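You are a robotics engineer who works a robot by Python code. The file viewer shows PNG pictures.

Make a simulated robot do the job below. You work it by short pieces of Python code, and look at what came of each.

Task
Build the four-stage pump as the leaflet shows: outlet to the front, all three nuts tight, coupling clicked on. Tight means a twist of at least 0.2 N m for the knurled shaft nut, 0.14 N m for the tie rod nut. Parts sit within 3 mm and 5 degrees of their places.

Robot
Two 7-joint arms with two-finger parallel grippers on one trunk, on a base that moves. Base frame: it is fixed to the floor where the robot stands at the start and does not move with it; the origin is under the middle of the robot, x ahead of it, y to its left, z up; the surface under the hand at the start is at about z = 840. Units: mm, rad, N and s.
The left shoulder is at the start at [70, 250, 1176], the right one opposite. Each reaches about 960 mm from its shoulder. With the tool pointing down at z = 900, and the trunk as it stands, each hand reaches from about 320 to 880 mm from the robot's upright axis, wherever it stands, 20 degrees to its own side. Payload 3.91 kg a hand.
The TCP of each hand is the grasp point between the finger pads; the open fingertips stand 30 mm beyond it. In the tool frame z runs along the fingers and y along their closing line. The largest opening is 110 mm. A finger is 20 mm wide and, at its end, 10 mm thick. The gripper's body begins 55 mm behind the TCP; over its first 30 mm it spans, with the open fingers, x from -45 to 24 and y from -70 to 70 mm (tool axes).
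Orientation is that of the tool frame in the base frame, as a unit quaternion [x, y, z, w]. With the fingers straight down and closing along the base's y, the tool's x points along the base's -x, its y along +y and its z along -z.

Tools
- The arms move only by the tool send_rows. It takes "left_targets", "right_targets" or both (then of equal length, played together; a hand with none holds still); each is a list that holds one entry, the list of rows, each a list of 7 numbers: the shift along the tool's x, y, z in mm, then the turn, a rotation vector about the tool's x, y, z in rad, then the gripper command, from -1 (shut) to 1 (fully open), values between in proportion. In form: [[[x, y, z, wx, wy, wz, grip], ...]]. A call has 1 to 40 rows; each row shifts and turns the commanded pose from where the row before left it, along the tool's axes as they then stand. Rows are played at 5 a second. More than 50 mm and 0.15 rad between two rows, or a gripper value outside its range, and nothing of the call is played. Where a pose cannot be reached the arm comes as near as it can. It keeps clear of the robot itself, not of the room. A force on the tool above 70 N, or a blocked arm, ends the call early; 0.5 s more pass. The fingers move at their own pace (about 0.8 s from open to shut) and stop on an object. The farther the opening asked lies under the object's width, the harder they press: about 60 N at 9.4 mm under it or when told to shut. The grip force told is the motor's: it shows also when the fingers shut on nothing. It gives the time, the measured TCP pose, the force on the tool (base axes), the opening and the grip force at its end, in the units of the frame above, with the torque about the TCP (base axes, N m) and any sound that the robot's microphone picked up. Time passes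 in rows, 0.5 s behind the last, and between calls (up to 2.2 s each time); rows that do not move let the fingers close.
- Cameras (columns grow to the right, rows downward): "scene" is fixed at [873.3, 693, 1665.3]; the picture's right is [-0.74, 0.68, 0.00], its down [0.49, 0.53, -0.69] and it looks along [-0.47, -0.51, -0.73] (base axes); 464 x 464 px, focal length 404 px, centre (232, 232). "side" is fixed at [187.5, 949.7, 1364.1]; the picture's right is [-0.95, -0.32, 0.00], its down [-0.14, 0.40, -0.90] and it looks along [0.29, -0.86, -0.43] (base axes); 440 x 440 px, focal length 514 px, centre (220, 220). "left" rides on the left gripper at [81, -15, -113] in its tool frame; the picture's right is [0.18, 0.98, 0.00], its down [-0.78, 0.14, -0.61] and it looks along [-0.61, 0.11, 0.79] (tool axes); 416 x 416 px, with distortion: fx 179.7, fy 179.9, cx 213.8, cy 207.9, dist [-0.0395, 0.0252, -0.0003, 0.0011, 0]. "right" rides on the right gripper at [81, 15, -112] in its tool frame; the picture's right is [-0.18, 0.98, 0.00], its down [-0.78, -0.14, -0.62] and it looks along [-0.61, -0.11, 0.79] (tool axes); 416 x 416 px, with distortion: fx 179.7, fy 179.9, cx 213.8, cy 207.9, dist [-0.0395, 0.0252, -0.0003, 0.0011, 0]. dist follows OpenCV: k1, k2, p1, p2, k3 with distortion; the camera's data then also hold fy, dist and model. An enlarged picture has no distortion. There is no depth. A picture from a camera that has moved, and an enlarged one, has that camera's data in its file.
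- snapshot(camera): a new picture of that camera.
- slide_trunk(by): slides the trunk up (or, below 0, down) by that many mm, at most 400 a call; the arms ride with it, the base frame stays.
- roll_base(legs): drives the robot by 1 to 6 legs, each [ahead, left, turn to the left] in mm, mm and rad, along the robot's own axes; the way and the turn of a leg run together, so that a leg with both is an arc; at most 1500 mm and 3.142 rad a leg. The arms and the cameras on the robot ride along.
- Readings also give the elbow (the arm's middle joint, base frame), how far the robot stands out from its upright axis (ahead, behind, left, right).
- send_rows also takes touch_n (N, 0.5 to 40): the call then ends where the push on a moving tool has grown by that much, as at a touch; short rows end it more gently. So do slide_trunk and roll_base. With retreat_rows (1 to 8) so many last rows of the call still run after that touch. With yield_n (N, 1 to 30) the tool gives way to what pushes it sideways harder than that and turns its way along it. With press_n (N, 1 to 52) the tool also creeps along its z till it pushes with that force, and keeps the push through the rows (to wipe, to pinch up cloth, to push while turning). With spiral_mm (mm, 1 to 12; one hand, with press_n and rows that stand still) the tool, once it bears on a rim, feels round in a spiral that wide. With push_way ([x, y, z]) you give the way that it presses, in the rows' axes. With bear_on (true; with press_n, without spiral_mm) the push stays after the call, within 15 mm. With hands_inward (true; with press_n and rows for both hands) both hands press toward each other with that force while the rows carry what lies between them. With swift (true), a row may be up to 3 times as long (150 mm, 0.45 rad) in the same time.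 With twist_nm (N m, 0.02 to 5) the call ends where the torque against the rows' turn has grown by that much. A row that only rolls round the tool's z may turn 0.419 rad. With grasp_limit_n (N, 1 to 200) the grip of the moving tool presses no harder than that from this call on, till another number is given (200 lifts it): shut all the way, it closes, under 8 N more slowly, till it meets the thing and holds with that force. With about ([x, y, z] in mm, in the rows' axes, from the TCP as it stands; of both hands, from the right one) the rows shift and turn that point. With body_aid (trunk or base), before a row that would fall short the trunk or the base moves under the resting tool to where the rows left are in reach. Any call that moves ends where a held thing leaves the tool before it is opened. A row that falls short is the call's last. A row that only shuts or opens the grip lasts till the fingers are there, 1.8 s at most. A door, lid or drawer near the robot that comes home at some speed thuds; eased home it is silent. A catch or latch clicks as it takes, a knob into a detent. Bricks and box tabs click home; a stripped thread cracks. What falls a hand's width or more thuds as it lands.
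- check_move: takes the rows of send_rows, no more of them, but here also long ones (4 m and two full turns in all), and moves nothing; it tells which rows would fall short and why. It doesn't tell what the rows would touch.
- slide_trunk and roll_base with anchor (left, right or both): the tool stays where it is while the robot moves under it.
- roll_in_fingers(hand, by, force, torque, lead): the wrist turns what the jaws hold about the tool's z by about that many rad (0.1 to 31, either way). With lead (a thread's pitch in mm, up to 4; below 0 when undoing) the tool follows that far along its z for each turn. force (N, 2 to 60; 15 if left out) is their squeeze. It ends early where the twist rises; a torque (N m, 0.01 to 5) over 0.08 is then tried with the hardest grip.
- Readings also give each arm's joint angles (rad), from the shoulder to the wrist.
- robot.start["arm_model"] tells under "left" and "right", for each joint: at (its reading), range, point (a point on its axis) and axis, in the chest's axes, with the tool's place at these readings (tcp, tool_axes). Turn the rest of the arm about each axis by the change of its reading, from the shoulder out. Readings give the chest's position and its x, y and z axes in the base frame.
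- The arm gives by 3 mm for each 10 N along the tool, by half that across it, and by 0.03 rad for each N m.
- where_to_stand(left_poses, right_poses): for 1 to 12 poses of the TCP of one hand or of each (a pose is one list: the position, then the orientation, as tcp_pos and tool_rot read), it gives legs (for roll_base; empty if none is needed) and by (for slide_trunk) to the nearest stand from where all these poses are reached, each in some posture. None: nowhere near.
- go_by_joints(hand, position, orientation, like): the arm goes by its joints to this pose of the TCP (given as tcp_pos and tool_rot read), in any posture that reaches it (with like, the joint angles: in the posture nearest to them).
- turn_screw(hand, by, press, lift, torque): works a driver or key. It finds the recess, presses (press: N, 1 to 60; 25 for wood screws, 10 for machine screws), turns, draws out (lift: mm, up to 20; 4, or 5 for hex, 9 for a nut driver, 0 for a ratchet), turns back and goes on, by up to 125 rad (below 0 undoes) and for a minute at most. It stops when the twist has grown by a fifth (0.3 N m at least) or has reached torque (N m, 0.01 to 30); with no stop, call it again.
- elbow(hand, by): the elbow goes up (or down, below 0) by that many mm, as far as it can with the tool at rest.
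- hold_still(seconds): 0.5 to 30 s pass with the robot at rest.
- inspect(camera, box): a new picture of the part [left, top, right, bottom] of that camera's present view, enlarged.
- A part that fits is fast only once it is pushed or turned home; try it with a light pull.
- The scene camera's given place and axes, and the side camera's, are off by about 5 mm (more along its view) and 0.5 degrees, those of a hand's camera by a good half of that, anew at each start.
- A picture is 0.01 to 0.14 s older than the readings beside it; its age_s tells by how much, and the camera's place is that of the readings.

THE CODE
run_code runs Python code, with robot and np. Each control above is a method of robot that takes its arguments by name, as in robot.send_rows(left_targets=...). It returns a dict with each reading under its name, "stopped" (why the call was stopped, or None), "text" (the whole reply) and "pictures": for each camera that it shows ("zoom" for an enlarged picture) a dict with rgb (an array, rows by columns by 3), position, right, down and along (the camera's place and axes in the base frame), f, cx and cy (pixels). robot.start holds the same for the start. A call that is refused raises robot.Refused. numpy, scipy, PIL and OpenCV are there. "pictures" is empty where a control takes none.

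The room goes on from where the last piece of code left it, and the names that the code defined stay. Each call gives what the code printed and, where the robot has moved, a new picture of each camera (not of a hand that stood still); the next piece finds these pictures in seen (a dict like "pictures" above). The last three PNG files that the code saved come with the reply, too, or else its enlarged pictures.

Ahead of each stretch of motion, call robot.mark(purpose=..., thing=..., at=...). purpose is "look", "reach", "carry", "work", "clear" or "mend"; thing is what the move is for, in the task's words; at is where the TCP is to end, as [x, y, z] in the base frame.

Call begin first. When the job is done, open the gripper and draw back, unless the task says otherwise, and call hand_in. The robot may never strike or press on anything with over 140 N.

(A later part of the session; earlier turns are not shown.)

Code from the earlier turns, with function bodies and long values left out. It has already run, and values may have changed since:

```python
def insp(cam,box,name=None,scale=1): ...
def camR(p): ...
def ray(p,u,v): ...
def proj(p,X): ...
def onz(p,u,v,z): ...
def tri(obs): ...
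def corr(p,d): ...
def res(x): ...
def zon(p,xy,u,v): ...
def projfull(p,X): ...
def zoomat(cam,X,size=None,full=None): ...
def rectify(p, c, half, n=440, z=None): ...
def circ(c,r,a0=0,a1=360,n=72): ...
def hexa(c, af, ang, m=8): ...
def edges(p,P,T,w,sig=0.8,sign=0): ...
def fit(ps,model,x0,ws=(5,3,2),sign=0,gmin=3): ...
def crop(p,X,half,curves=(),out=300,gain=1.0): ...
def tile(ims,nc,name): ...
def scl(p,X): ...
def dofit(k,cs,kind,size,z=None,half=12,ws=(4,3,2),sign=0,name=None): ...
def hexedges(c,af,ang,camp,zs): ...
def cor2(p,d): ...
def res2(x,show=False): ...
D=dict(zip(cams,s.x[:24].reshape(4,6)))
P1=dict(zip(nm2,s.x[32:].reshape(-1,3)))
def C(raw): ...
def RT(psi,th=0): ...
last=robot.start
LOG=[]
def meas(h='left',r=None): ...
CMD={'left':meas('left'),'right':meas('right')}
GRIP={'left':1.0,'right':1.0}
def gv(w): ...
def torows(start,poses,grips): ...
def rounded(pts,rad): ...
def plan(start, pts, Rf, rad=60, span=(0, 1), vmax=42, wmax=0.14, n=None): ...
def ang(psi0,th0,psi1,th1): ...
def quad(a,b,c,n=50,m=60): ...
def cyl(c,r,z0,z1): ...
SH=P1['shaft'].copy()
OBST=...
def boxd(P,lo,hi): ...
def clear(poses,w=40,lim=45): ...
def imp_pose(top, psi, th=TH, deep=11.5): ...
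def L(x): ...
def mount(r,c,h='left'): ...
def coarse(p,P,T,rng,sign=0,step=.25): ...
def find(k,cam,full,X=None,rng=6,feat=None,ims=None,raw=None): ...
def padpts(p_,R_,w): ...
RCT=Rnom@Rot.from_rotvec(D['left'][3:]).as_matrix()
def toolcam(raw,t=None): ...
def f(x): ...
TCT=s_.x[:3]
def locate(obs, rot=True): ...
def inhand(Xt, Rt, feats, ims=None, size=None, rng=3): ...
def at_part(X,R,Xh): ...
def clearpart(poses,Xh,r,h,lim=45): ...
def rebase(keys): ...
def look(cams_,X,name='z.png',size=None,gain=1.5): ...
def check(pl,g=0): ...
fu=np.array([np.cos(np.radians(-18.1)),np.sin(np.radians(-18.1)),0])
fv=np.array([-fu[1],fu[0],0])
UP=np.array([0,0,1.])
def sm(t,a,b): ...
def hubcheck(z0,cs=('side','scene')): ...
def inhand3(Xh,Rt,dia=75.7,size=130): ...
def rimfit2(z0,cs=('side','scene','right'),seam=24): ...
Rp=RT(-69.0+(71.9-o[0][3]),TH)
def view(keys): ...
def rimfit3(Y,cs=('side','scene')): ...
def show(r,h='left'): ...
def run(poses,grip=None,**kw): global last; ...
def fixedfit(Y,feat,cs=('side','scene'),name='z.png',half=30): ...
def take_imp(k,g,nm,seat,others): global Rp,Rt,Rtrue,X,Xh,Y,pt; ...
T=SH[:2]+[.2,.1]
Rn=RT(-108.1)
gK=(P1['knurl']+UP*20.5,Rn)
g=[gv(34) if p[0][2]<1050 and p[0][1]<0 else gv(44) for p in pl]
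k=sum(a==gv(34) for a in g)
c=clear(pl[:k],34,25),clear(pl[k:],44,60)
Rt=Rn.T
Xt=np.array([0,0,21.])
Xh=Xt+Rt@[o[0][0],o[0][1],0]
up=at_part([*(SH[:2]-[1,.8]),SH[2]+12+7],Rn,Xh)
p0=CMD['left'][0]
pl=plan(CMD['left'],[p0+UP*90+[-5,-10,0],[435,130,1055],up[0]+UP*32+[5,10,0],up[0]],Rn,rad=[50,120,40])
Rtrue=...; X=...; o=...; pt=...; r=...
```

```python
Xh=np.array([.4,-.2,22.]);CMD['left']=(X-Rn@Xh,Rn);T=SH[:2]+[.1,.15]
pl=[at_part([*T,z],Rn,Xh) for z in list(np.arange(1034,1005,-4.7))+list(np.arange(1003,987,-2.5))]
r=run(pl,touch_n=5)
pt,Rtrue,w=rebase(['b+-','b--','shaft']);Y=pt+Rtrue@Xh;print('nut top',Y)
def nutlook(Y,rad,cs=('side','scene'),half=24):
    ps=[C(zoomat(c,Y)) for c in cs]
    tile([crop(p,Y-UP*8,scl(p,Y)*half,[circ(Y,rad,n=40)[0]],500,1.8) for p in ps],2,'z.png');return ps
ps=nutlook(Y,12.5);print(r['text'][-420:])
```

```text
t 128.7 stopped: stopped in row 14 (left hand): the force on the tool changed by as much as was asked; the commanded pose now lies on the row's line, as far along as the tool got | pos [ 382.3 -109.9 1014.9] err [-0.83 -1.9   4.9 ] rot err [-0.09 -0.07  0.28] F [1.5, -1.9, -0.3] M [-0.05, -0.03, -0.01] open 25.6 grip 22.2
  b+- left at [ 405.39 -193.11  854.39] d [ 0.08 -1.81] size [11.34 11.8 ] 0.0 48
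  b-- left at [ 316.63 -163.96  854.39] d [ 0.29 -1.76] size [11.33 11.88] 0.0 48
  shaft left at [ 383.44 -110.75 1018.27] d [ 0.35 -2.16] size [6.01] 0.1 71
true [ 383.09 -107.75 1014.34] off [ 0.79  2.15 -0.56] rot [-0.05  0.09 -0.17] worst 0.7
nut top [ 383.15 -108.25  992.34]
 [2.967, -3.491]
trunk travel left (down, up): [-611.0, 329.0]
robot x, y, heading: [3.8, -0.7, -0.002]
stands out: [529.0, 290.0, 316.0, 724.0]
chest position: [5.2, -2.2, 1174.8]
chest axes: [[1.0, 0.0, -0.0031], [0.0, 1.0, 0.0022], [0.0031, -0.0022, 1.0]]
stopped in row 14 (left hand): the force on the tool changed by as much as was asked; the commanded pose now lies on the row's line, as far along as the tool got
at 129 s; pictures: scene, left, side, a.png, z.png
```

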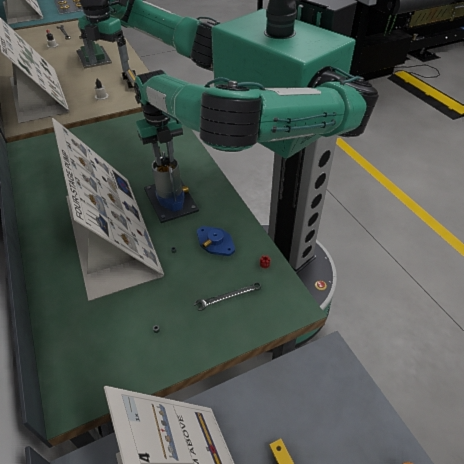

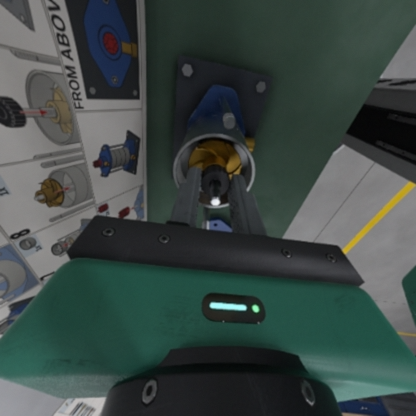

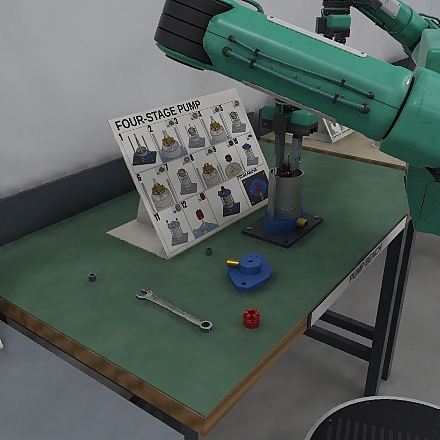

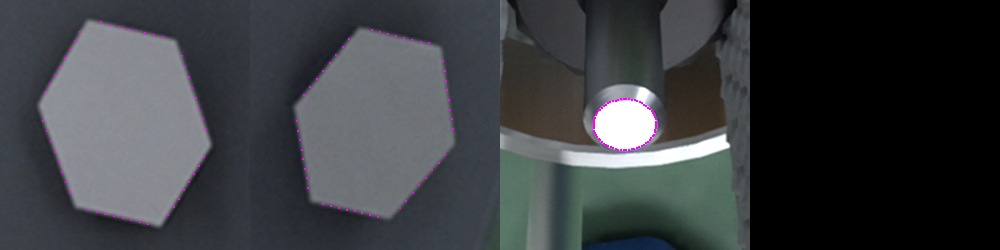

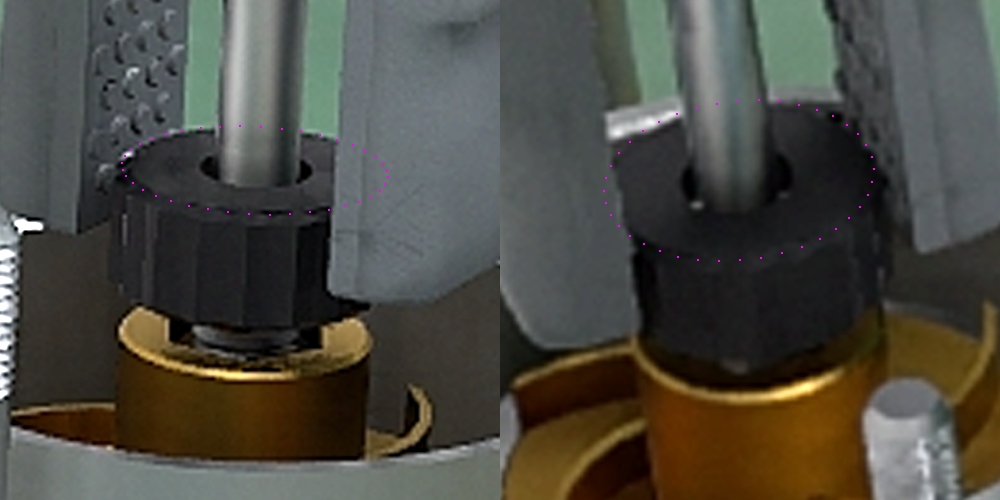

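```python
def roll(**kw):
    global last
    r=robot.roll_in_fingers(hand='left',**kw);last=r;LOG.append(r);CMD['left']=meas('left');GRIP['left']=gv(r['left_opening']);show(r)
    R=CMD['left'][1];print('psi',np.degrees(np.arctan2(R[1,0],R[0,0])),r['left_joint angles']);print(r['text'].split('chest axes')[1][70:]);return r
robot.mark(purpose='work',thing='knurled shaft nut',at=L([*SH[:2],1010]))
r=roll(by=6.28,force=15,torque=0.3,lead=1.5)
def topfit(Y,dia,cs=('side','scene'),half=24):
    ps=[C(zoomat(c,Y)) for c in cs];m=lambda x:circ(x,dia/2)
    zs=np.arange(-3,3.01,.1);sc=[sum(np.sqrt(np.maximum(0,edges(p,*m(Y+UP*dz),.35,sign=1)[2])).sum() for p in ps) for dz in zs]
    x,e,n=fit(ps,m,Y+UP*zs[np.argmax(sc)],ws=(1.5,1.2),sign=1);print('  top',x,round(e,2),n)
    tile([crop(p,Y-UP*8,scl(p,Y)*half,[m(x)[0][::2]],500,1.8) for p in ps],2,'z.png');return x
x=topfit(np.array([*SH[:2],991]),10.45)
```

```text
t 145.6 stopped: None | pos [ 382.2 -108.8 1014.4] err [0. 0. 0.] rot err [0. 0. 0.] F [-0.1, 0.5, -0.2] M [0.02, -0.01, 0.01] open 39.6 grip 0.3
    {'left_mean force': [0.6, -0.23, -0.17], 'fingers rolled': 6.283, 'strokes': 4}
psi -108.23155587784717 [1.735, 0.058, -1.627, 1.927, -1.431, 1.466, -0.031]
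ngers rolled: 6.283
strokes: 4
  top [ 383.13 -108.78  990.71] 0.14 81
at 146 s; pictures: scene, left, side, z.png
```

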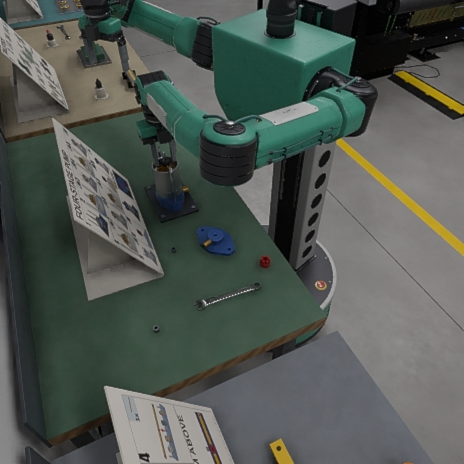

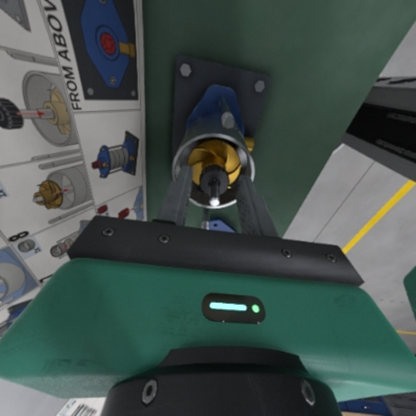

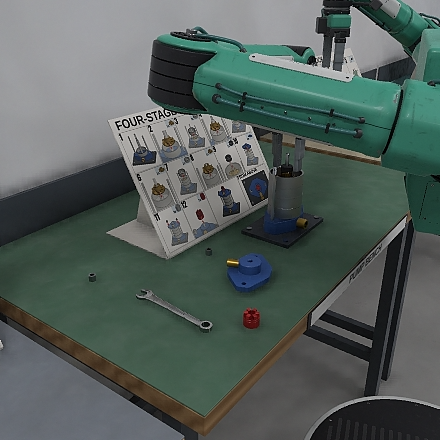

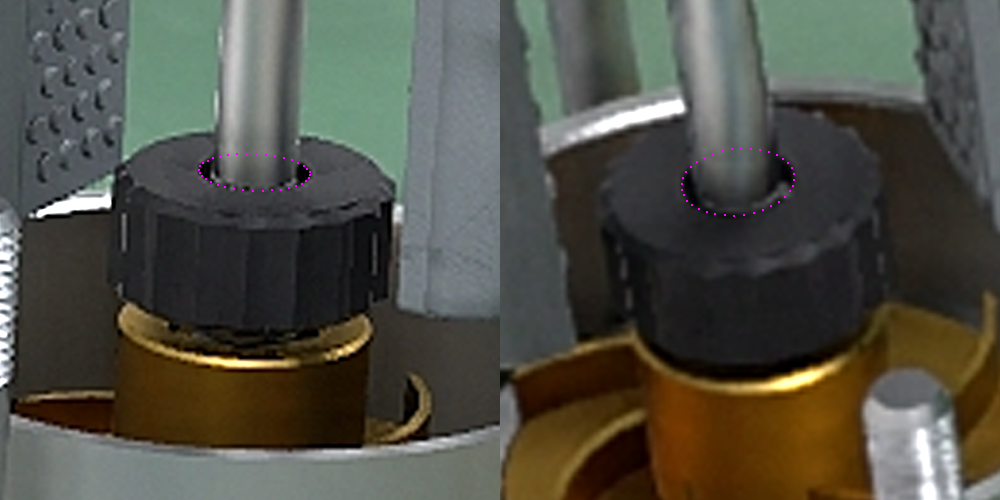

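```python
pt,Rtrue,w=rebase(['b+-','b--','shaft']);print(pt-[*SH[:2],0])
if np.linalg.norm(pt[:2]-SH[:2])<1.5 and pt[2]<1014.5:
    r=roll(by=18,force=15,torque=0.3,lead=1.5)
    x=topfit(np.array([*SH[:2],988]),10.45)
```

```text
b+- left at [ 406.44 -192.36  854.39] d [ 1.13 -1.06] size [11.38 11.79] 0.01 48
  b-- left at [ 317.5  -163.1   854.39] d [ 1.16 -0.9 ] size [11.37 11.74] 0.01 48
  shaft left at [ 384.35 -109.75 1018.27] d [ 1.26 -1.16] size [6.05] 0.01 71
true [ 382.58 -107.42 1013.35] off [ 0.38  1.38 -1.05] rot [ 0.05  0.09 -0.17] worst 1.0
[  -0.51    1.17 1013.35]
t 193.1 stopped: the twist at the wrist rose to the torque asked for | pos [ 381.4 -108.7 1012.3] err [0. 0. 0.] rot err [0. 0. 0.] F [-0.8, -0.9, -0.2] M [0.02, -0.01, -0.02] open 40.0 grip 0.0
    {'left_mean force': [-0.05, -0.16, -0.53], 'fingers rolled': 12.985, 'strokes': 9}
psi -17.022331286167073 [1.642, 0.058, -1.555, 1.925, -1.496, 1.559, 1.567]
ngers rolled: 12.985
strokes: 9
stopped: the twist at the wrist rose to the torque asked for
  top [ 371.71  -42.41 1012.89] 0.08 22
at 193 s; pictures: scene, left, side, a.png, z.png
```

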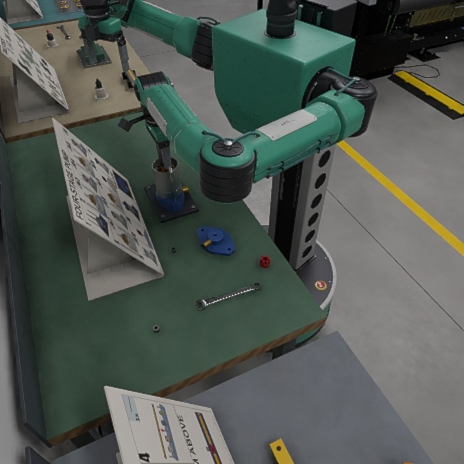

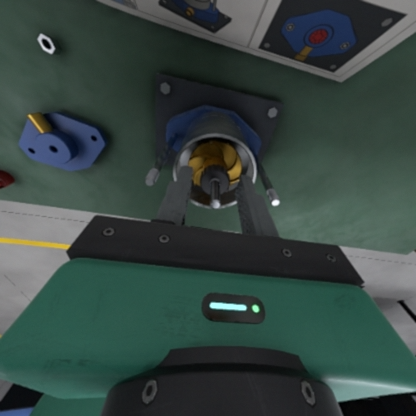

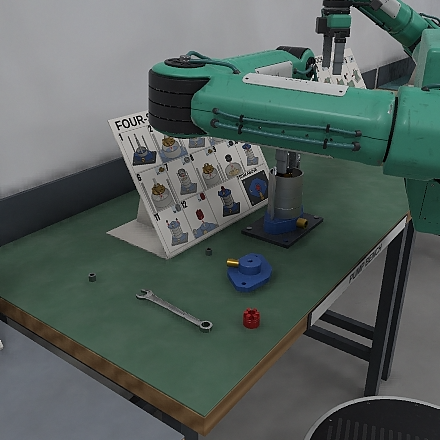

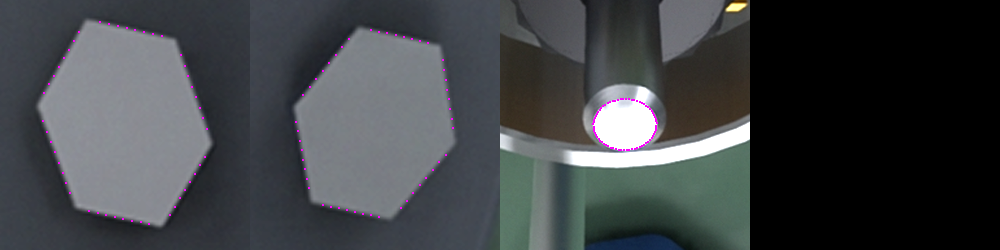

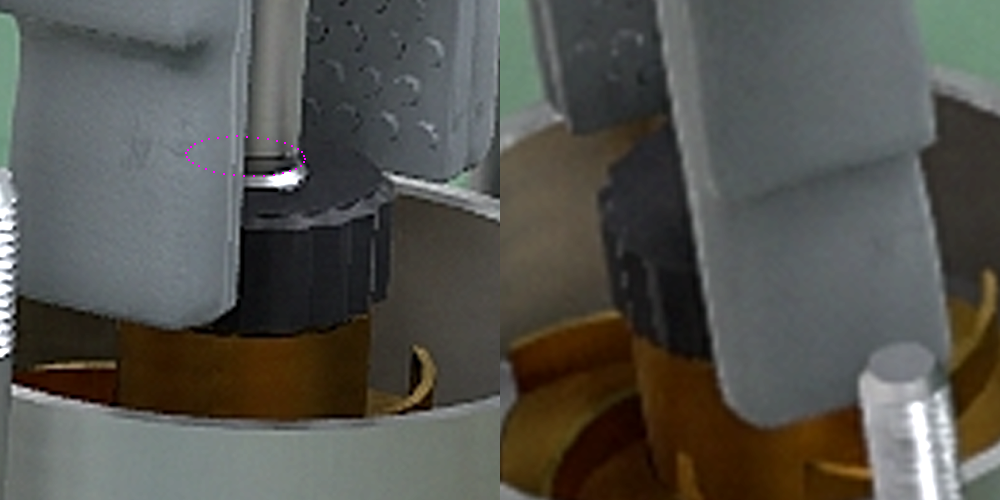

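```python
pt,Rtrue,w=rebase(['b+-','b++','shaft','headh1'])
CMD['left']=(pt,Rtrue)
HC=(P1['headh1']+P1['headh2'])/2;hd=P1['headh1']-P1['headh2'];psiH=np.degrees(np.arctan2(hd[1],hd[0]))-90
rd=P1['rodL']-P1['rodR'];psiP=np.degrees(np.arctan2(rd[1],rd[0]))-90;print(HC,psiH,psiP,np.linalg.norm(hd),np.linalg.norm(rd))
RH=RT(psiH);gH=(HC+UP*(30+4.5),RH)
pl=plan(CMD['left'],[pt+UP*75,gH[0]+UP*185-[0,15,0],gH[0]+UP*38],RH,rad=[35,90],span=(.15,.85),vmax=36)
g=[gv(40) if p[0][2]<1055 and p[0][1]<0 else gv(62) for p in pl];k=sum(a==gv(40) for a in g)
c=clear(pl[:k],40,25),clear(pl[k:],62,60);print(len(pl),c)
if w<3 and check(pl) and min(v[0] for v in c[1].values())>15:
    robot.mark(purpose='reach',thing='pump head with the outlet',at=L(gH[0]))
    r=run(pl,g)
    pt,Rtrue,w=rebase(['headh1','headh2','nut1'])
    x=topfit(np.array([*SH[:2],988]),10.45,cs=('scene','right'))
```

```text
b+- left at [ 405.25 -190.2   854.39] d [-0.06  1.09] size [11.41 11.67] 0.0 48
  b++ left at [449.84 -53.66 854.39] d [-0.01  1.34] size [11.4  11.76] 0.02 48
  shaft left at [ 383.07 -107.31 1018.27] d [-0.03  1.28] size [6.01] 0.1 69
  headh1 left at [397.54 171.27 854.47] d [-0.11  1.31] size [8.86] 0.1 72
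true [ 382.58 -108.64 1011.36] off [ 1.18  0.06 -0.94] rot [-0.12  0.03 -0.23] worst 1.0
[400.69 118.28 854.47] 3.3632493744921703 -18.121597540718213 103.54627987065882 103.64631400264956
13 ({'shaft': (12.7, 'fing', 0), 'rodL': (18.2, 'fing', 0), 'rodR': (17.4, 'fing', 0), 'ring': (18.0, 'fing', 0)}, {'shaft': (34.2, 'fing', 0), 'rodL': (48.0, 'fing', 0), 'rodR': (52.3, 'fing', 0), 'head': (25.5, 'fing', 10)})
every row is in reach
t 196.2 stopped: None | pos [399.3 117.7 926. ] err [-1.39 -0.58 -0.97] rot err [-0.11 -0.    0.07] F [0.0, -0.5, -0.4] M [-0.01, 0.01, 0.01] open 62.5 grip 0.0
  headh1 left at [396.58 171.71 854.47] d [-1.07  1.75] size [8.89] 0.0 72
  headh2 left at [402.48  69.15 854.47] d [-1.24  2.55] size [8.87] 0.09 72
  nut1 left at [501.18  66.49 852.48] d [-2.08  2.65] size [8.47] 0.1 72
true [398.92 117.39 926.55] off [-1.77 -0.89 -0.42] rot [-0.2   0.02 -0.  ] worst 0.7
  top [ 383.19 -108.54  986.18] 0.33 38
at 196 s; pictures: scene, left, side, a.png, z.png
```

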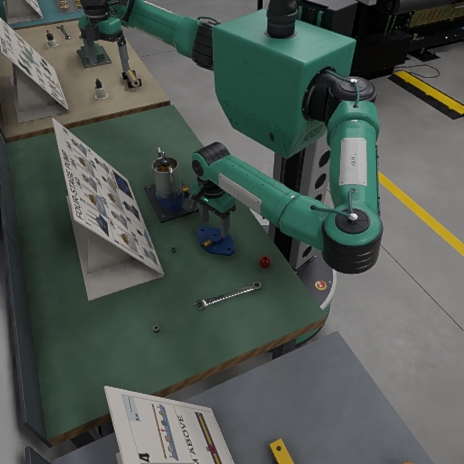

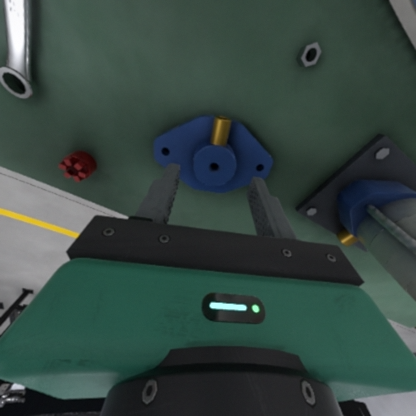

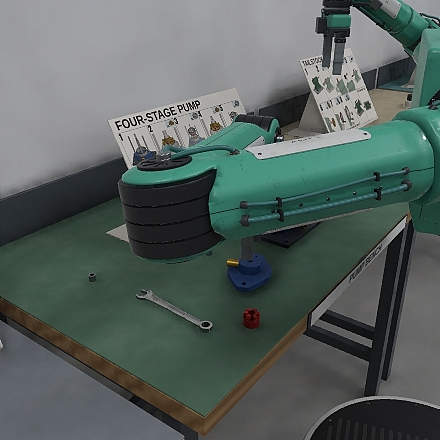

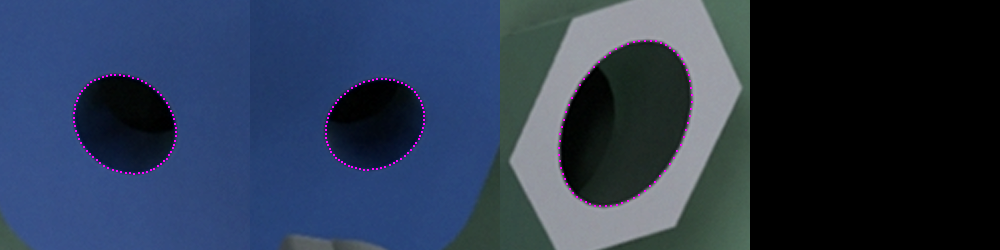

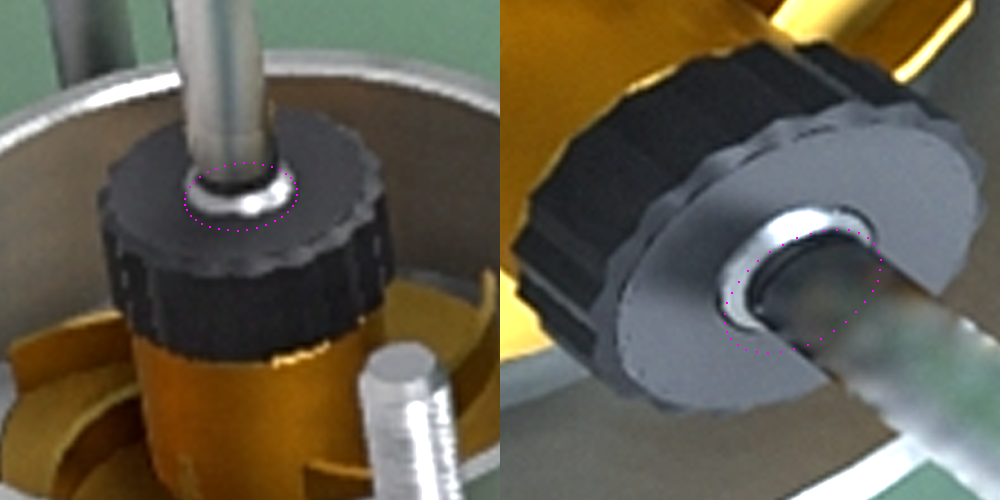

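```python
CMD['left']=(pt,RH)
r=run(plan(CMD['left'],[gH[0]],RH,vmax=16))
r=run([CMD['left']],-1,grasp_limit_n=50)
Rt=RH.T
def headinhand(Xt):
    full=robot.snapshot(camera='left')['pictures']['left']
    def pc(raw):
        q=dict(raw);q['position']=Rt.T@(TCT-Xt);q['right'],q['down'],q['along']=(Rt.T@RCT).T;return q
    pts=[];ims=[]
    for off in(hd/2,-hd/2):
        off=off*[1,1,0];p=pc(zoomat('left',off,full=pc(full)));m=lambda x:circ([x[0],x[1],0],x[2]/2)
        x0=np.array([off[0],off[1],8.85]);x0[:2]+=coarse(p,*m(x0),4,1)[:2]
        x,e,n=fit(p,m,x0,ws=(3,2,1.5),sign=1,gmin=1.5);print('  hole',x,round(e,2),n);pts.append([x[0],x[1],0]);ims.append(crop(p,off,120,[m(x)[0]],300,2))
    tile(ims,2,'h.png');pts=np.array(pts);k=103.58/np.linalg.norm(pts[0]-pts[1]);pts=p['position']+(pts-p['position'])*k
    d=pts[0]-pts[1];return Xt+Rt@pts.mean(0),np.degrees(np.arctan2(d[1],d[0]))-90-psiH
Xh,dpsi=headinhand(np.array([0,0,34.5]));print(Xh,dpsi);OBST.pop('head')
psi1=psiP-180-dpsi;Rp=RT(psi1)
up=at_part([*SH[:2],SH[2]+14+7],Rp,Xh);p0=CMD['left'][0]
pl=plan(CMD['left'],[p0+UP*200+[0,-10,0],up[0]+UP*22,up[0]],lambda t:RT(psiH+(psi1-psiH)*sm(t,.05,.93)),rad=[90,25],vmax=30,wmax=.147)
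c1,c2=clear(pl,44,60),clearpart(pl,Xh,66,14);print(len(pl),c1,c2)
if 40<r['left_opening']<46 and abs(dpsi)<3 and check(pl,-1):
    robot.mark(purpose='carry',thing='pump head with the outlet',at=L(at_part([*SH[:2],986],Rp,Xh)[0]))
    r=run(pl)
    Xh,dpsi=headinhand(Xh);print(Xh,dpsi)
    pt,Rtrue,w=rebase(['b-+','b--']);Y=pt+Rtrue@Xh;print('plate top',Y)
    ps=look(['side','scene'],[*SH[:2],1020])
```

```text
t 197.4 stopped: None | pos [402.  117.8 889.5] err [ 1.31 -0.48  0.53] rot err [-0.23 -0.01  0.07] F [-0.5, -0.3, -0.1] M [0.01, -0.04, -0.02] open 62.5 grip 0.0
t 198.6 stopped: None | pos [402.  119.6 890. ] err [1.31 1.32 1.03] rot err [-0.11 -0.    0.07] F [1.1, -1.3, 0.2] M [-0.22, -0.14, 0.03] open 42.5 grip 49.3
    {'left_mean force': [0.21, -0.47, 0.22]}
  hole [-3.9  51.9   8.95] 0.09 72
  hole [  2.2  -51.42   8.94] 0.09 72
[-0.9  -0.28 34.61] 0.016225260766901783
28 {'shaft': (29.5, 'fing', 27), 'rodL': (44.4, 'fing', 27), 'rodR': (44.6, 'fing', 27)} {'rodL': (23.0, 27), 'shaft': (7.0, 27), 'rodR': (23.0, 27)}
every row is in reach
t 204.8 stopped: None | pos [ 384.5 -108.  1075. ] err [2.17 0.04 1.12] rot err [-0.13 -0.1  -0.05] F [0.0, 0.4, -7.0] M [0.01, -0.01, 0.01] open 42.5 grip 49.3
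  hole [-3.03 51.68  8.98] 0.1 61
  hole [  3.08 -51.68   8.97] 0.01 72
[-0.9  -0.27 34.67] 0.022920122682890565
  b-+ left at [358.64 -26.68 854.4 ] d [-2.28 -0.82] size [11.4  11.99] 0.02 48
  b-- left at [ 313.94 -163.02  854.39] d [-2.4  -0.81] size [11.38 11.7 ] 0.09 48
true [ 385.56 -107.38 1074.19] off [3.24 0.67 0.31] rot [0.08 0.04 0.  ] worst 0.8
plate top [ 386.31 -107.86 1039.52]
at 205 s; pictures: scene, left, side, h.png, a.png, z.png
```

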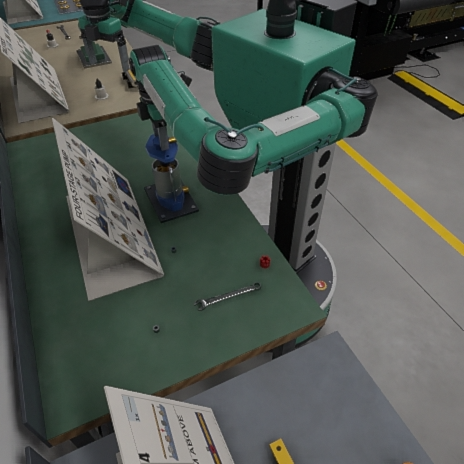

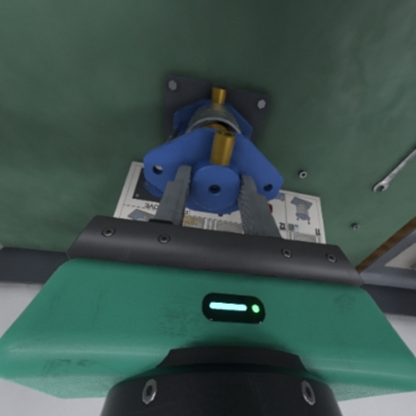

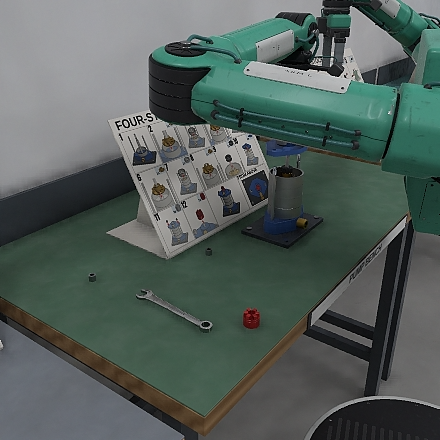

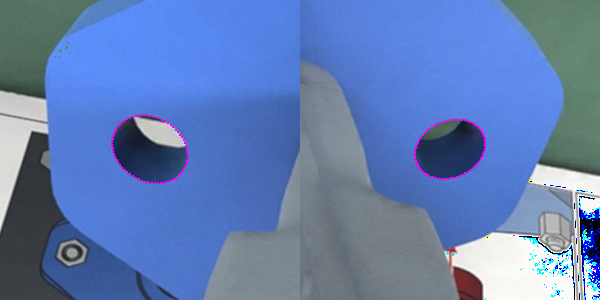

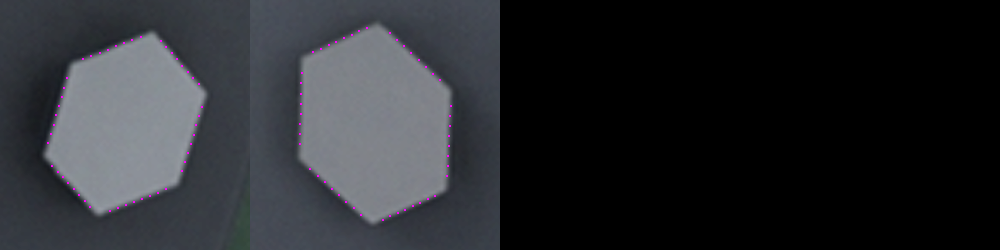

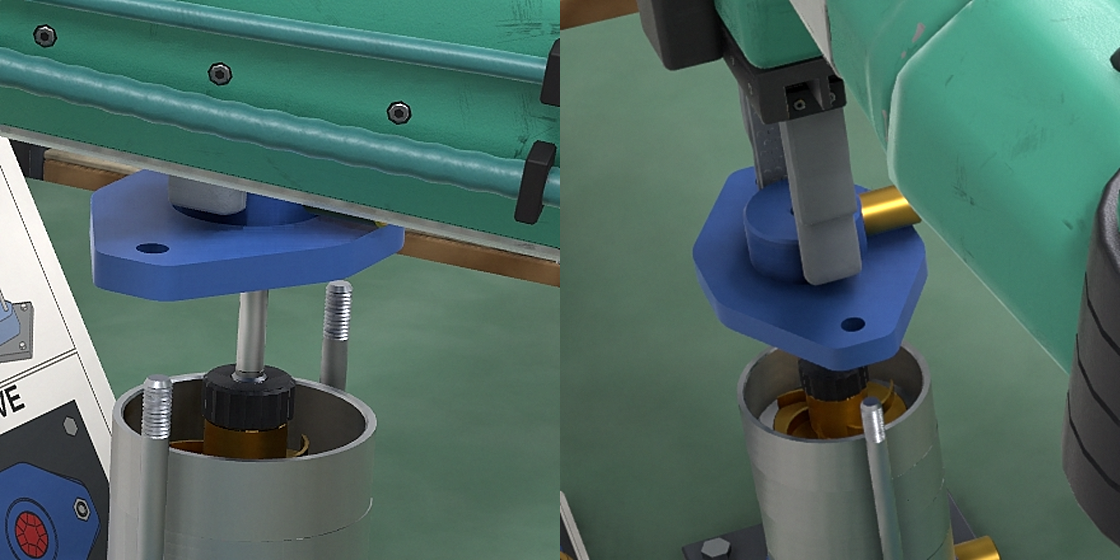

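```python
hv=rd/2*[1,1,0]
X,e=fixedfit(Y+hv,('circ',8.85,0,1));print('centre by fixed',X-hv)
if e<.4 and np.linalg.norm(X-hv-Y)<1.2:
    CMD['left']=((X-hv+Y)/2-Rp@Xh,Rp);T=SH[:2]+[.3,0]
    r=run([at_part([*T,z],Rp,Xh) for z in(1036,1031,1026,1021.5)],touch_n=8)
    pt,Rtrue,w=rebase(['b-+','b--']);Y=pt+Rtrue@Xh;print('plate top',Y)
    X,e=fixedfit(Y+hv,('circ',8.85,0,1));print('centre by fixed',X-hv,SH)
```

```text
side [402.43 -58.16   8.86] 0.1 72
    scene [402.51 -58.3    8.76] 0.01 72
  by fixed cameras [ 402.47  -58.36 1039.46] [0.01 0.01]
centre by fixed [ 386.35 -107.61 1039.46]
t 206.0 stopped: None | pos [ 380.8 -108.9 1057.4] err [-1.82 -0.85  1.23] rot err [-0.11  0.02  0.08] F [-0.7, 0.7, -7.0] M [0.05, 0.01, -0.01] open 42.5 grip 48.9
  b-+ left at [359.48 -28.35 854.4 ] d [-1.44 -2.5 ] size [11.35 11.88] 0.01 48
  b-- left at [ 314.98 -163.79  854.39] d [-1.36 -1.58] size [11.3  11.76] 0.01 48
true [ 381.84 -107.76 1056.35] off [-0.78  0.3   0.18] rot [-0.02  0.03  0.03] worst 1.0
plate top [ 382.59 -108.3  1021.68]
    side [398.65 -58.91   8.88] 0.1 72
    scene [398.93 -58.74   8.73] 0.02 72
  by fixed cameras [ 398.73  -59.02 1021.55] [0.1 0.1]
centre by fixed [ 382.61 -108.27 1021.55] [ 383.09 -108.59 1018.27]
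at 206 s; pictures: scene, left, side, a.png, z.png
```

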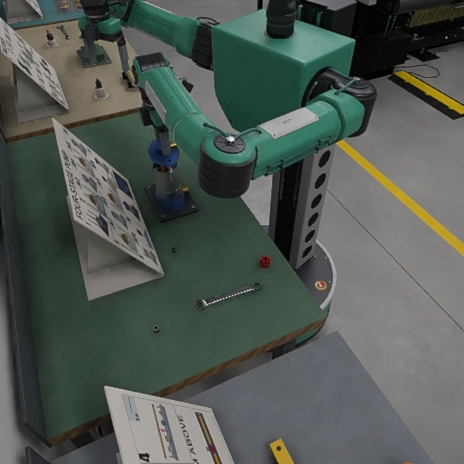

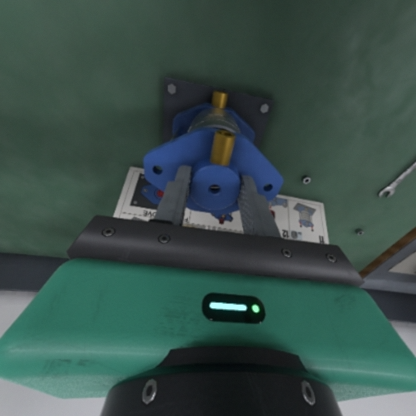

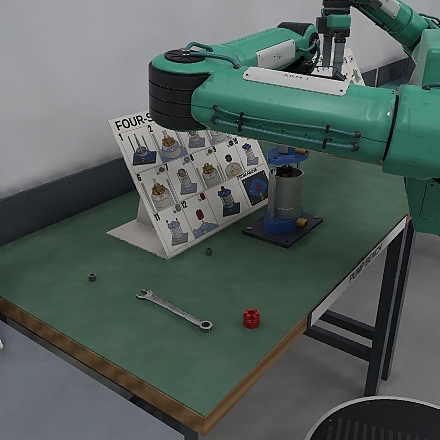

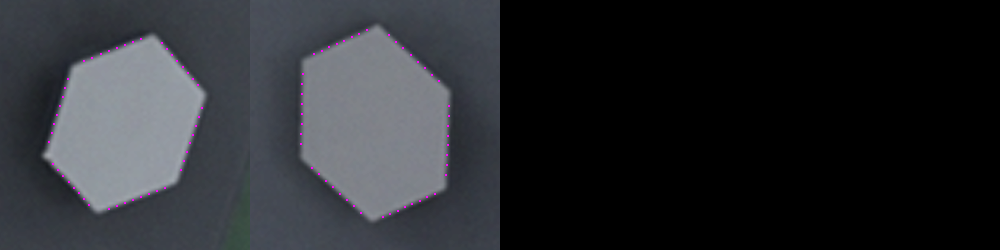

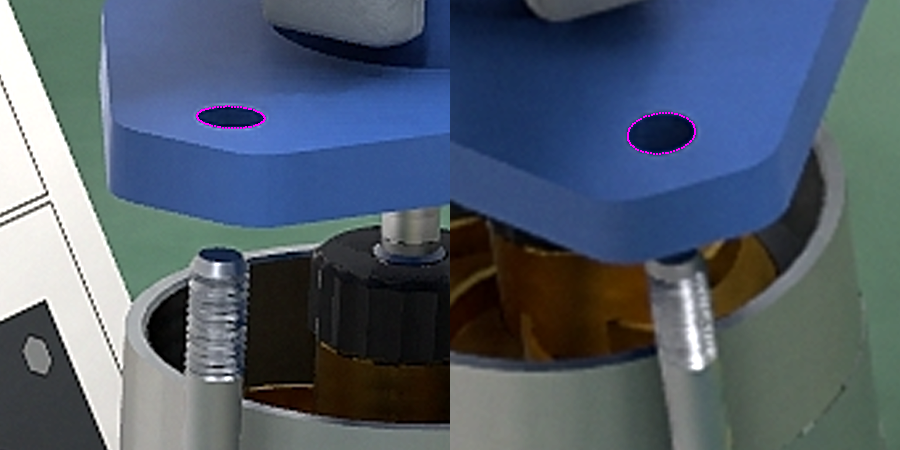

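```python
CMD['left']=((X-hv+Y)/2-Rp@Xh,Rp);T=SH[:2]+[-.1,.1]
r=run([at_part([*T,z],Rp,Xh) for z in np.linspace(1018.5,981.5,13)],touch_n=16)
pt,Rtrue,w=rebase(['b-+','b--']);Y=pt+Rtrue@Xh;print('plate top',Y)
ps=look(['side','scene','right'],[*SH[:2],985])
```

```text
t 208.8 stopped: None | pos [ 382.  -108.4 1021.2] err [-0.22 -0.45  5.03] rot err [ 0.1  -0.13  0.19] F [-0.1, 1.6, 6.9] M [0.17, -0.12, 0.1] open 42.5 grip 49.8
  b-+ left at [359.28 -27.89 854.4 ] d [-1.63 -2.03] size [11.37 11.8 ] 0.01 48
  b-- left at [ 314.72 -163.91  854.39] d [-1.61 -1.71] size [11.34 11.79] 0.01 48
true [ 382.7  -108.04 1020.58] off [ 0.48 -0.09  4.42] rot [ 0.04 -0.17  0.05] worst 0.6
plate top [ 383.58 -108.55  985.92]
at 209 s; pictures: scene, left, side, a.png, z.png
```

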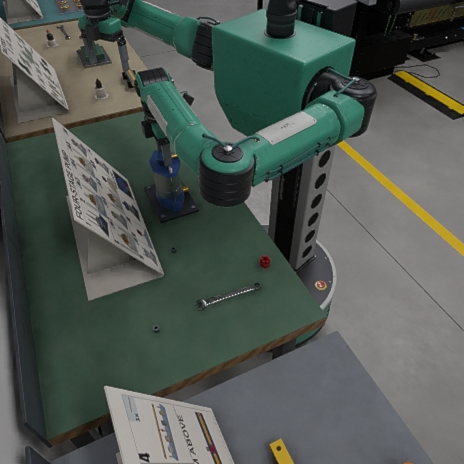

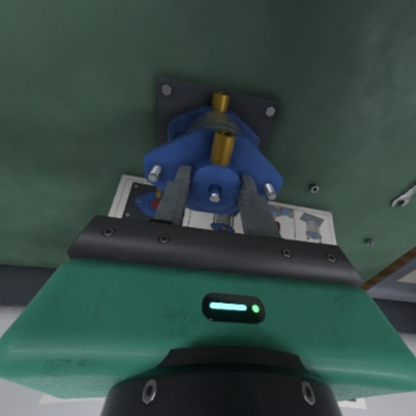

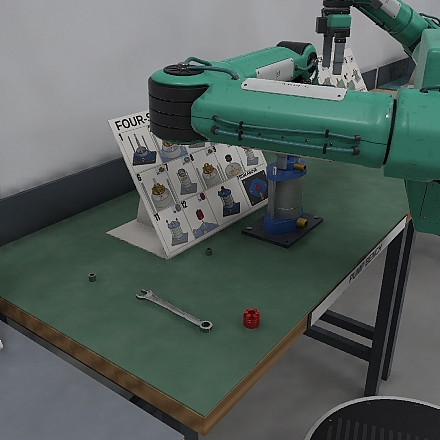

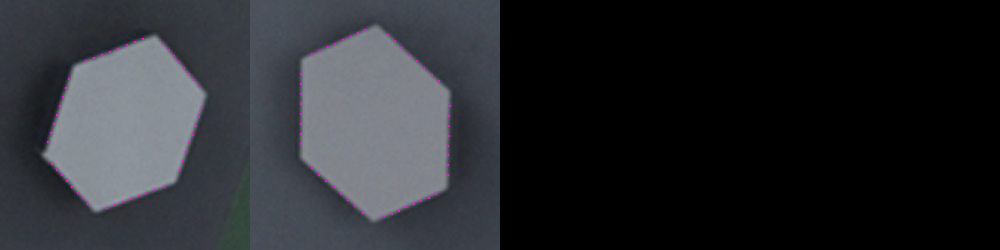

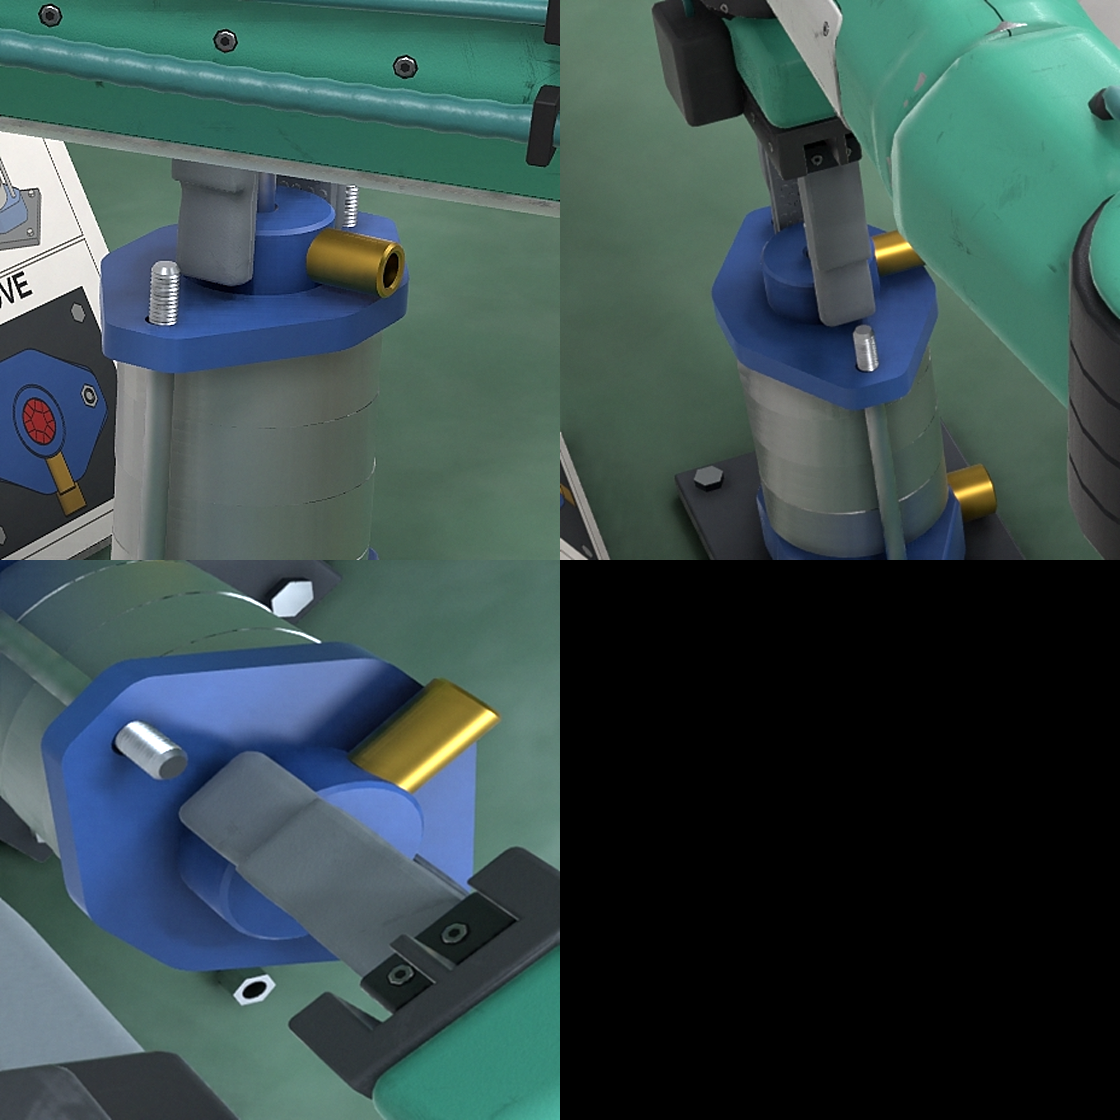

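```python
OBST['boss']=cyl(SH,22,986,1005);OBST['plate']=np.array([SH*[1,1,0]+UP*986+fu*a+fv*b for a in np.linspace(-45,45,19) for b in np.linspace(-65,65,27) if abs(a)<=min(45,12+(65-abs(b))*.8)])
robot.mark(purpose='clear',thing='pump head with the outlet',at=L(pt))
r=run([(CMD['left'][0]+UP*4.2,Rp)],gv(54))
p0=CMD['left'][0];RN=RT(-121.6);gN=(P1['nut1']+UP*20.3,RN)
pl=plan(CMD['left'],[p0+UP*70,gN[0]+UP*200+[-25,-25,0],gN[0]+UP*80,gN[0]+UP*35],RN,rad=[35,90,30],span=(.1,.85),vmax=36)
g=[gv(54) if p[0][2]<1058 and p[0][1]<0 else gv(28) for p in pl];k=sum(a==gv(54) for a in g)
c=clear(pl[:k],54,25),clear(pl[k:]+[gN],28,60);print(len(pl),c)
if check(pl) and min(v[0] for v in c[1].values())>12:
    robot.mark(purpose='reach',thing='first tie rod nut',at=L(gN[0]))
    r=run(pl,g)
    pt,Rtrue,w=rebase(['nut1','b++'])
```

```text
t 209.6 stopped: None | pos [ 381.6 -108.3 1021.2] err [-0.62 -0.35  0.83] rot err [ 0.21 -0.15  0.19] F [-0.6, -0.8, 0.6] M [-0.05, -0.03, 0.05] open 54.3 grip 0.0
15 ({'shaft': (19.7, 'fing', 0), 'rodL': (10.5, 'fing', 0), 'rodR': (11.1, 'fing', 0), 'boss': (4.7, 'fing', 0), 'plate': (16.0, 'fing', 0)}, {'shaft': (33.9, 'fing', 0), 'rodL': (49.0, 'cam', 13), 'boss': (47.2, 'fing', 0), 'leaf': (21.3, 'body', 13), 'plate': (36.5, 'cam', 13)})
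every row is in reach
t 213.1 stopped: None | pos [500.7  62.8 908.7] err [-2.56 -1.05  0.92] rot err [-0.01  0.26 -0.15] F [0.8, 0.3, -0.2] M [0.01, 0.0, -0.02] open 28.2 grip 0.0
  nut1 left at [504.58  63.45 852.48] d [ 1.31 -0.4 ] size [8.44] 0.09 72
  out of view b++
true [501.82  64.74 907.65] off [-1.44  0.89 -0.13] rot [ 0.15  0.1  -0.26] worst 0.4
at 213 s; pictures: scene, left, side, a.png
```

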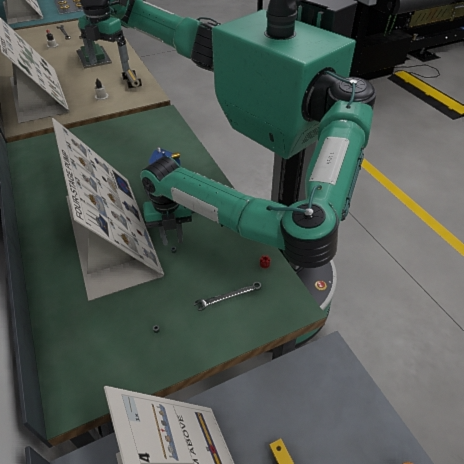

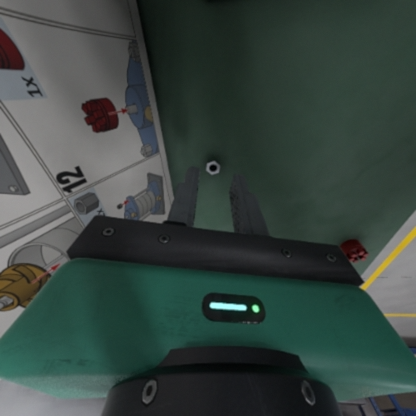

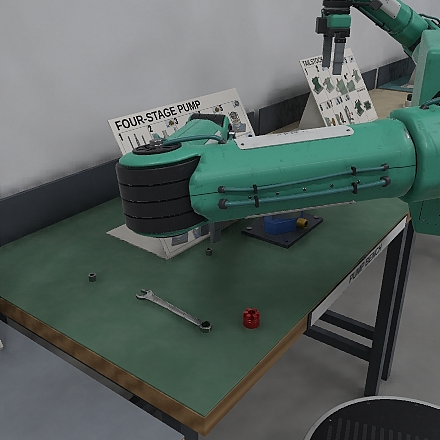

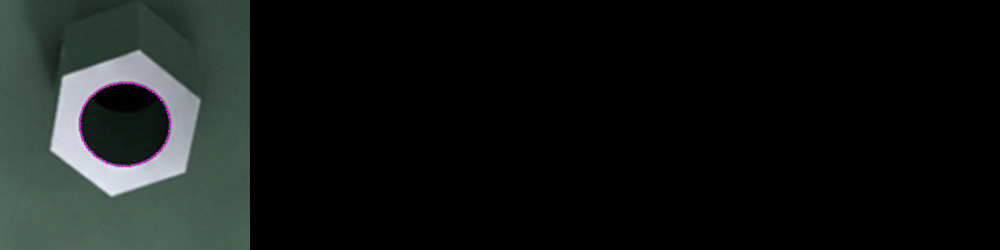

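```python
def take_nut(g,rod,nm,via,lm):
    global Xh,Rt,pt,Rtrue,Y
    R=g[1];CMD['left']=(pt,R)
    run(plan(CMD['left'],[g[0]],R,vmax=16));r=run([CMD['left']],-1,grasp_limit_n=20)
    Rt=R.T;Xt=np.array([0,0,21.]);o,p=inhand(Xt,Rt,[('circ',8.4,0,1,0)]);Xh=Xt+Rt@[o[0][0],o[0][1],0];print(Xh)
    up=at_part(P1[rod]+UP*(12+6)-[1,.8,0],R,Xh);p0=CMD['left'][0]
    pl=plan(CMD['left'],[p0+UP*100+[-15,0,0]]+via+[up[0]+UP*40+[6,8,0],up[0]],R,rad=[50]+[110]*len(via)+[35],vmax=38)
    c1,c2=clear(pl,14,60),clearpart(pl,Xh,8,12);print(len(pl),c1,c2)
    if 10<r['left_opening']<15 and c1.get('leaf',[99])[0]>20 and c1.get('shaft',[99])[0]>12 and c1.get('plate',[99])[0]>12 and check(pl,-1):
        robot.mark(purpose='carry',thing=nm,at=L([*P1[rod][:2],1023]))
        run(pl);inhand(Xh,Rt,[('circ',8.4,0,1,0)],rng=1)
        pt,Rtrue,w=rebase(lm);Y=pt+Rtrue@Xh;print('nut top',Y,P1[rod]);return True
print('leaflet edge',onz(C(seen['left']),170,190,841),onz(C(seen['left']),151,100,841))
if take_nut(gN,'rodL','first tie rod nut',[[455,20,1050]],['b+-','b--','shaft','b++','b-+']):
    X,e=fixedfit(Y,('circ',8.4,0,1));print('in tool',Rtrue.T@(X-pt))
```

```text
Traceback (most recent call last):
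  File "code59", line 14, in <module>
    print('leaflet edge',onz(C(seen['left']),170,190,841),onz(C(seen['left']),151,100,841))
                             ~^^^^^^^^^^^^^^
  File "code14", line 6, in C
    def C(raw): return cor2(raw,D[raw['cam']])
                                  ~~~^^^^^^^
KeyError: 'cam'
at 213 s; pictures: none, as the robot has not moved
```

```python
q=cor2(seen['left'],D['left']);E=onz(q,170,190,841);print('leaflet edge',E,(E-[571.5,112,841])@[.936,-.352,0])
if take_nut(gN,'rodL','first tie rod nut',[[455,20,1050]],['b+-','b--','shaft']):
    X,e=fixedfit(Y,('circ',8.4,0,1));print('in tool',Rtrue.T@(X-pt))
```

```text
leaflet edge [563.53  75.73 841.  ] 5.30536489823413
t 214.4 stopped: None | pos [503.7  64.  874.8] err [0.44 0.15 2.02] rot err [-0.06  0.1  -0.25] F [0.1, 0.2, 0.0] M [-0.02, 0.01, -0.01] open 28.2 grip 0.2
t 215.8 stopped: None | pos [504.   63.8 874.8] err [ 0.74 -0.05  2.02] rot err [-0.06  0.1   0.27] F [-0.5, -0.5, 0.7] M [0.03, -0.01, 0.01] open 12.7 grip 20.3
    {'left_mean force': [-0.19, -0.17, -0.01]}
  in hand circ [ 0.11 -0.27  8.49] 0.09 72
[ 0.17 -0.24 21.  ]
10 {'leaf': (29.5, 'body', 0), 'rodL': (9.3, 'fing', 9), 'plate': (25.3, 'fing', 9), 'boss': (18.5, 'fing', 9), 'shaft': (32.4, 'fing', 9), 'ring': (35.6, 'fing', 9)} {'leaf': (42.3, 0), 'rodL': (6.0, 9), 'shaft': (35.8, 9), 'boss': (21.1, 9), 'plate': (22.3, 9), 'ring': (33.3, 9)}
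every row is in reach
t 218.2 stopped: None | pos [ 398.5  -61.2 1040. ] err [ 0.36 -1.37 -1.31] rot err [0.1  0.06 0.27] F [-0.5, 0.1, 0.1] M [0.01, 0.01, 0.0] open 12.7 grip 20.6
  in hand circ [-0.01 -0.02  8.57] 0.09 70
  b+- left at [ 405.44 -191.73  854.39] d [ 0.13 -0.44] size [11.31 11.84] 0.01 48
  b-- left at [ 316.94 -162.8   854.39] d [ 0.6  -0.59] size [11.28 11.72] 0.05 48
  shaft left at [ 383.34 -109.59 1018.27] d [ 0.24 -1.  ] size [5.87] 0.0 69
true [ 399.87  -59.54 1041.45] off [1.73 0.29 0.14] rot [0.1  0.12 0.21] worst 0.5
nut top [ 399.94  -59.78 1020.45] [ 399.25  -59.3  1002.31]
    side [403.1  -58.57   7.8 ] 0.24 38
    scene [400.34 -59.29   8.27] 0.08 72
  by fixed cameras [ 402.22  -56.58 1021.87] [0.8 0.8]
in tool [-3.75 -0.52 19.58]
at 218 s; pictures: scene, left, side, h.png, a.png, z.png
```

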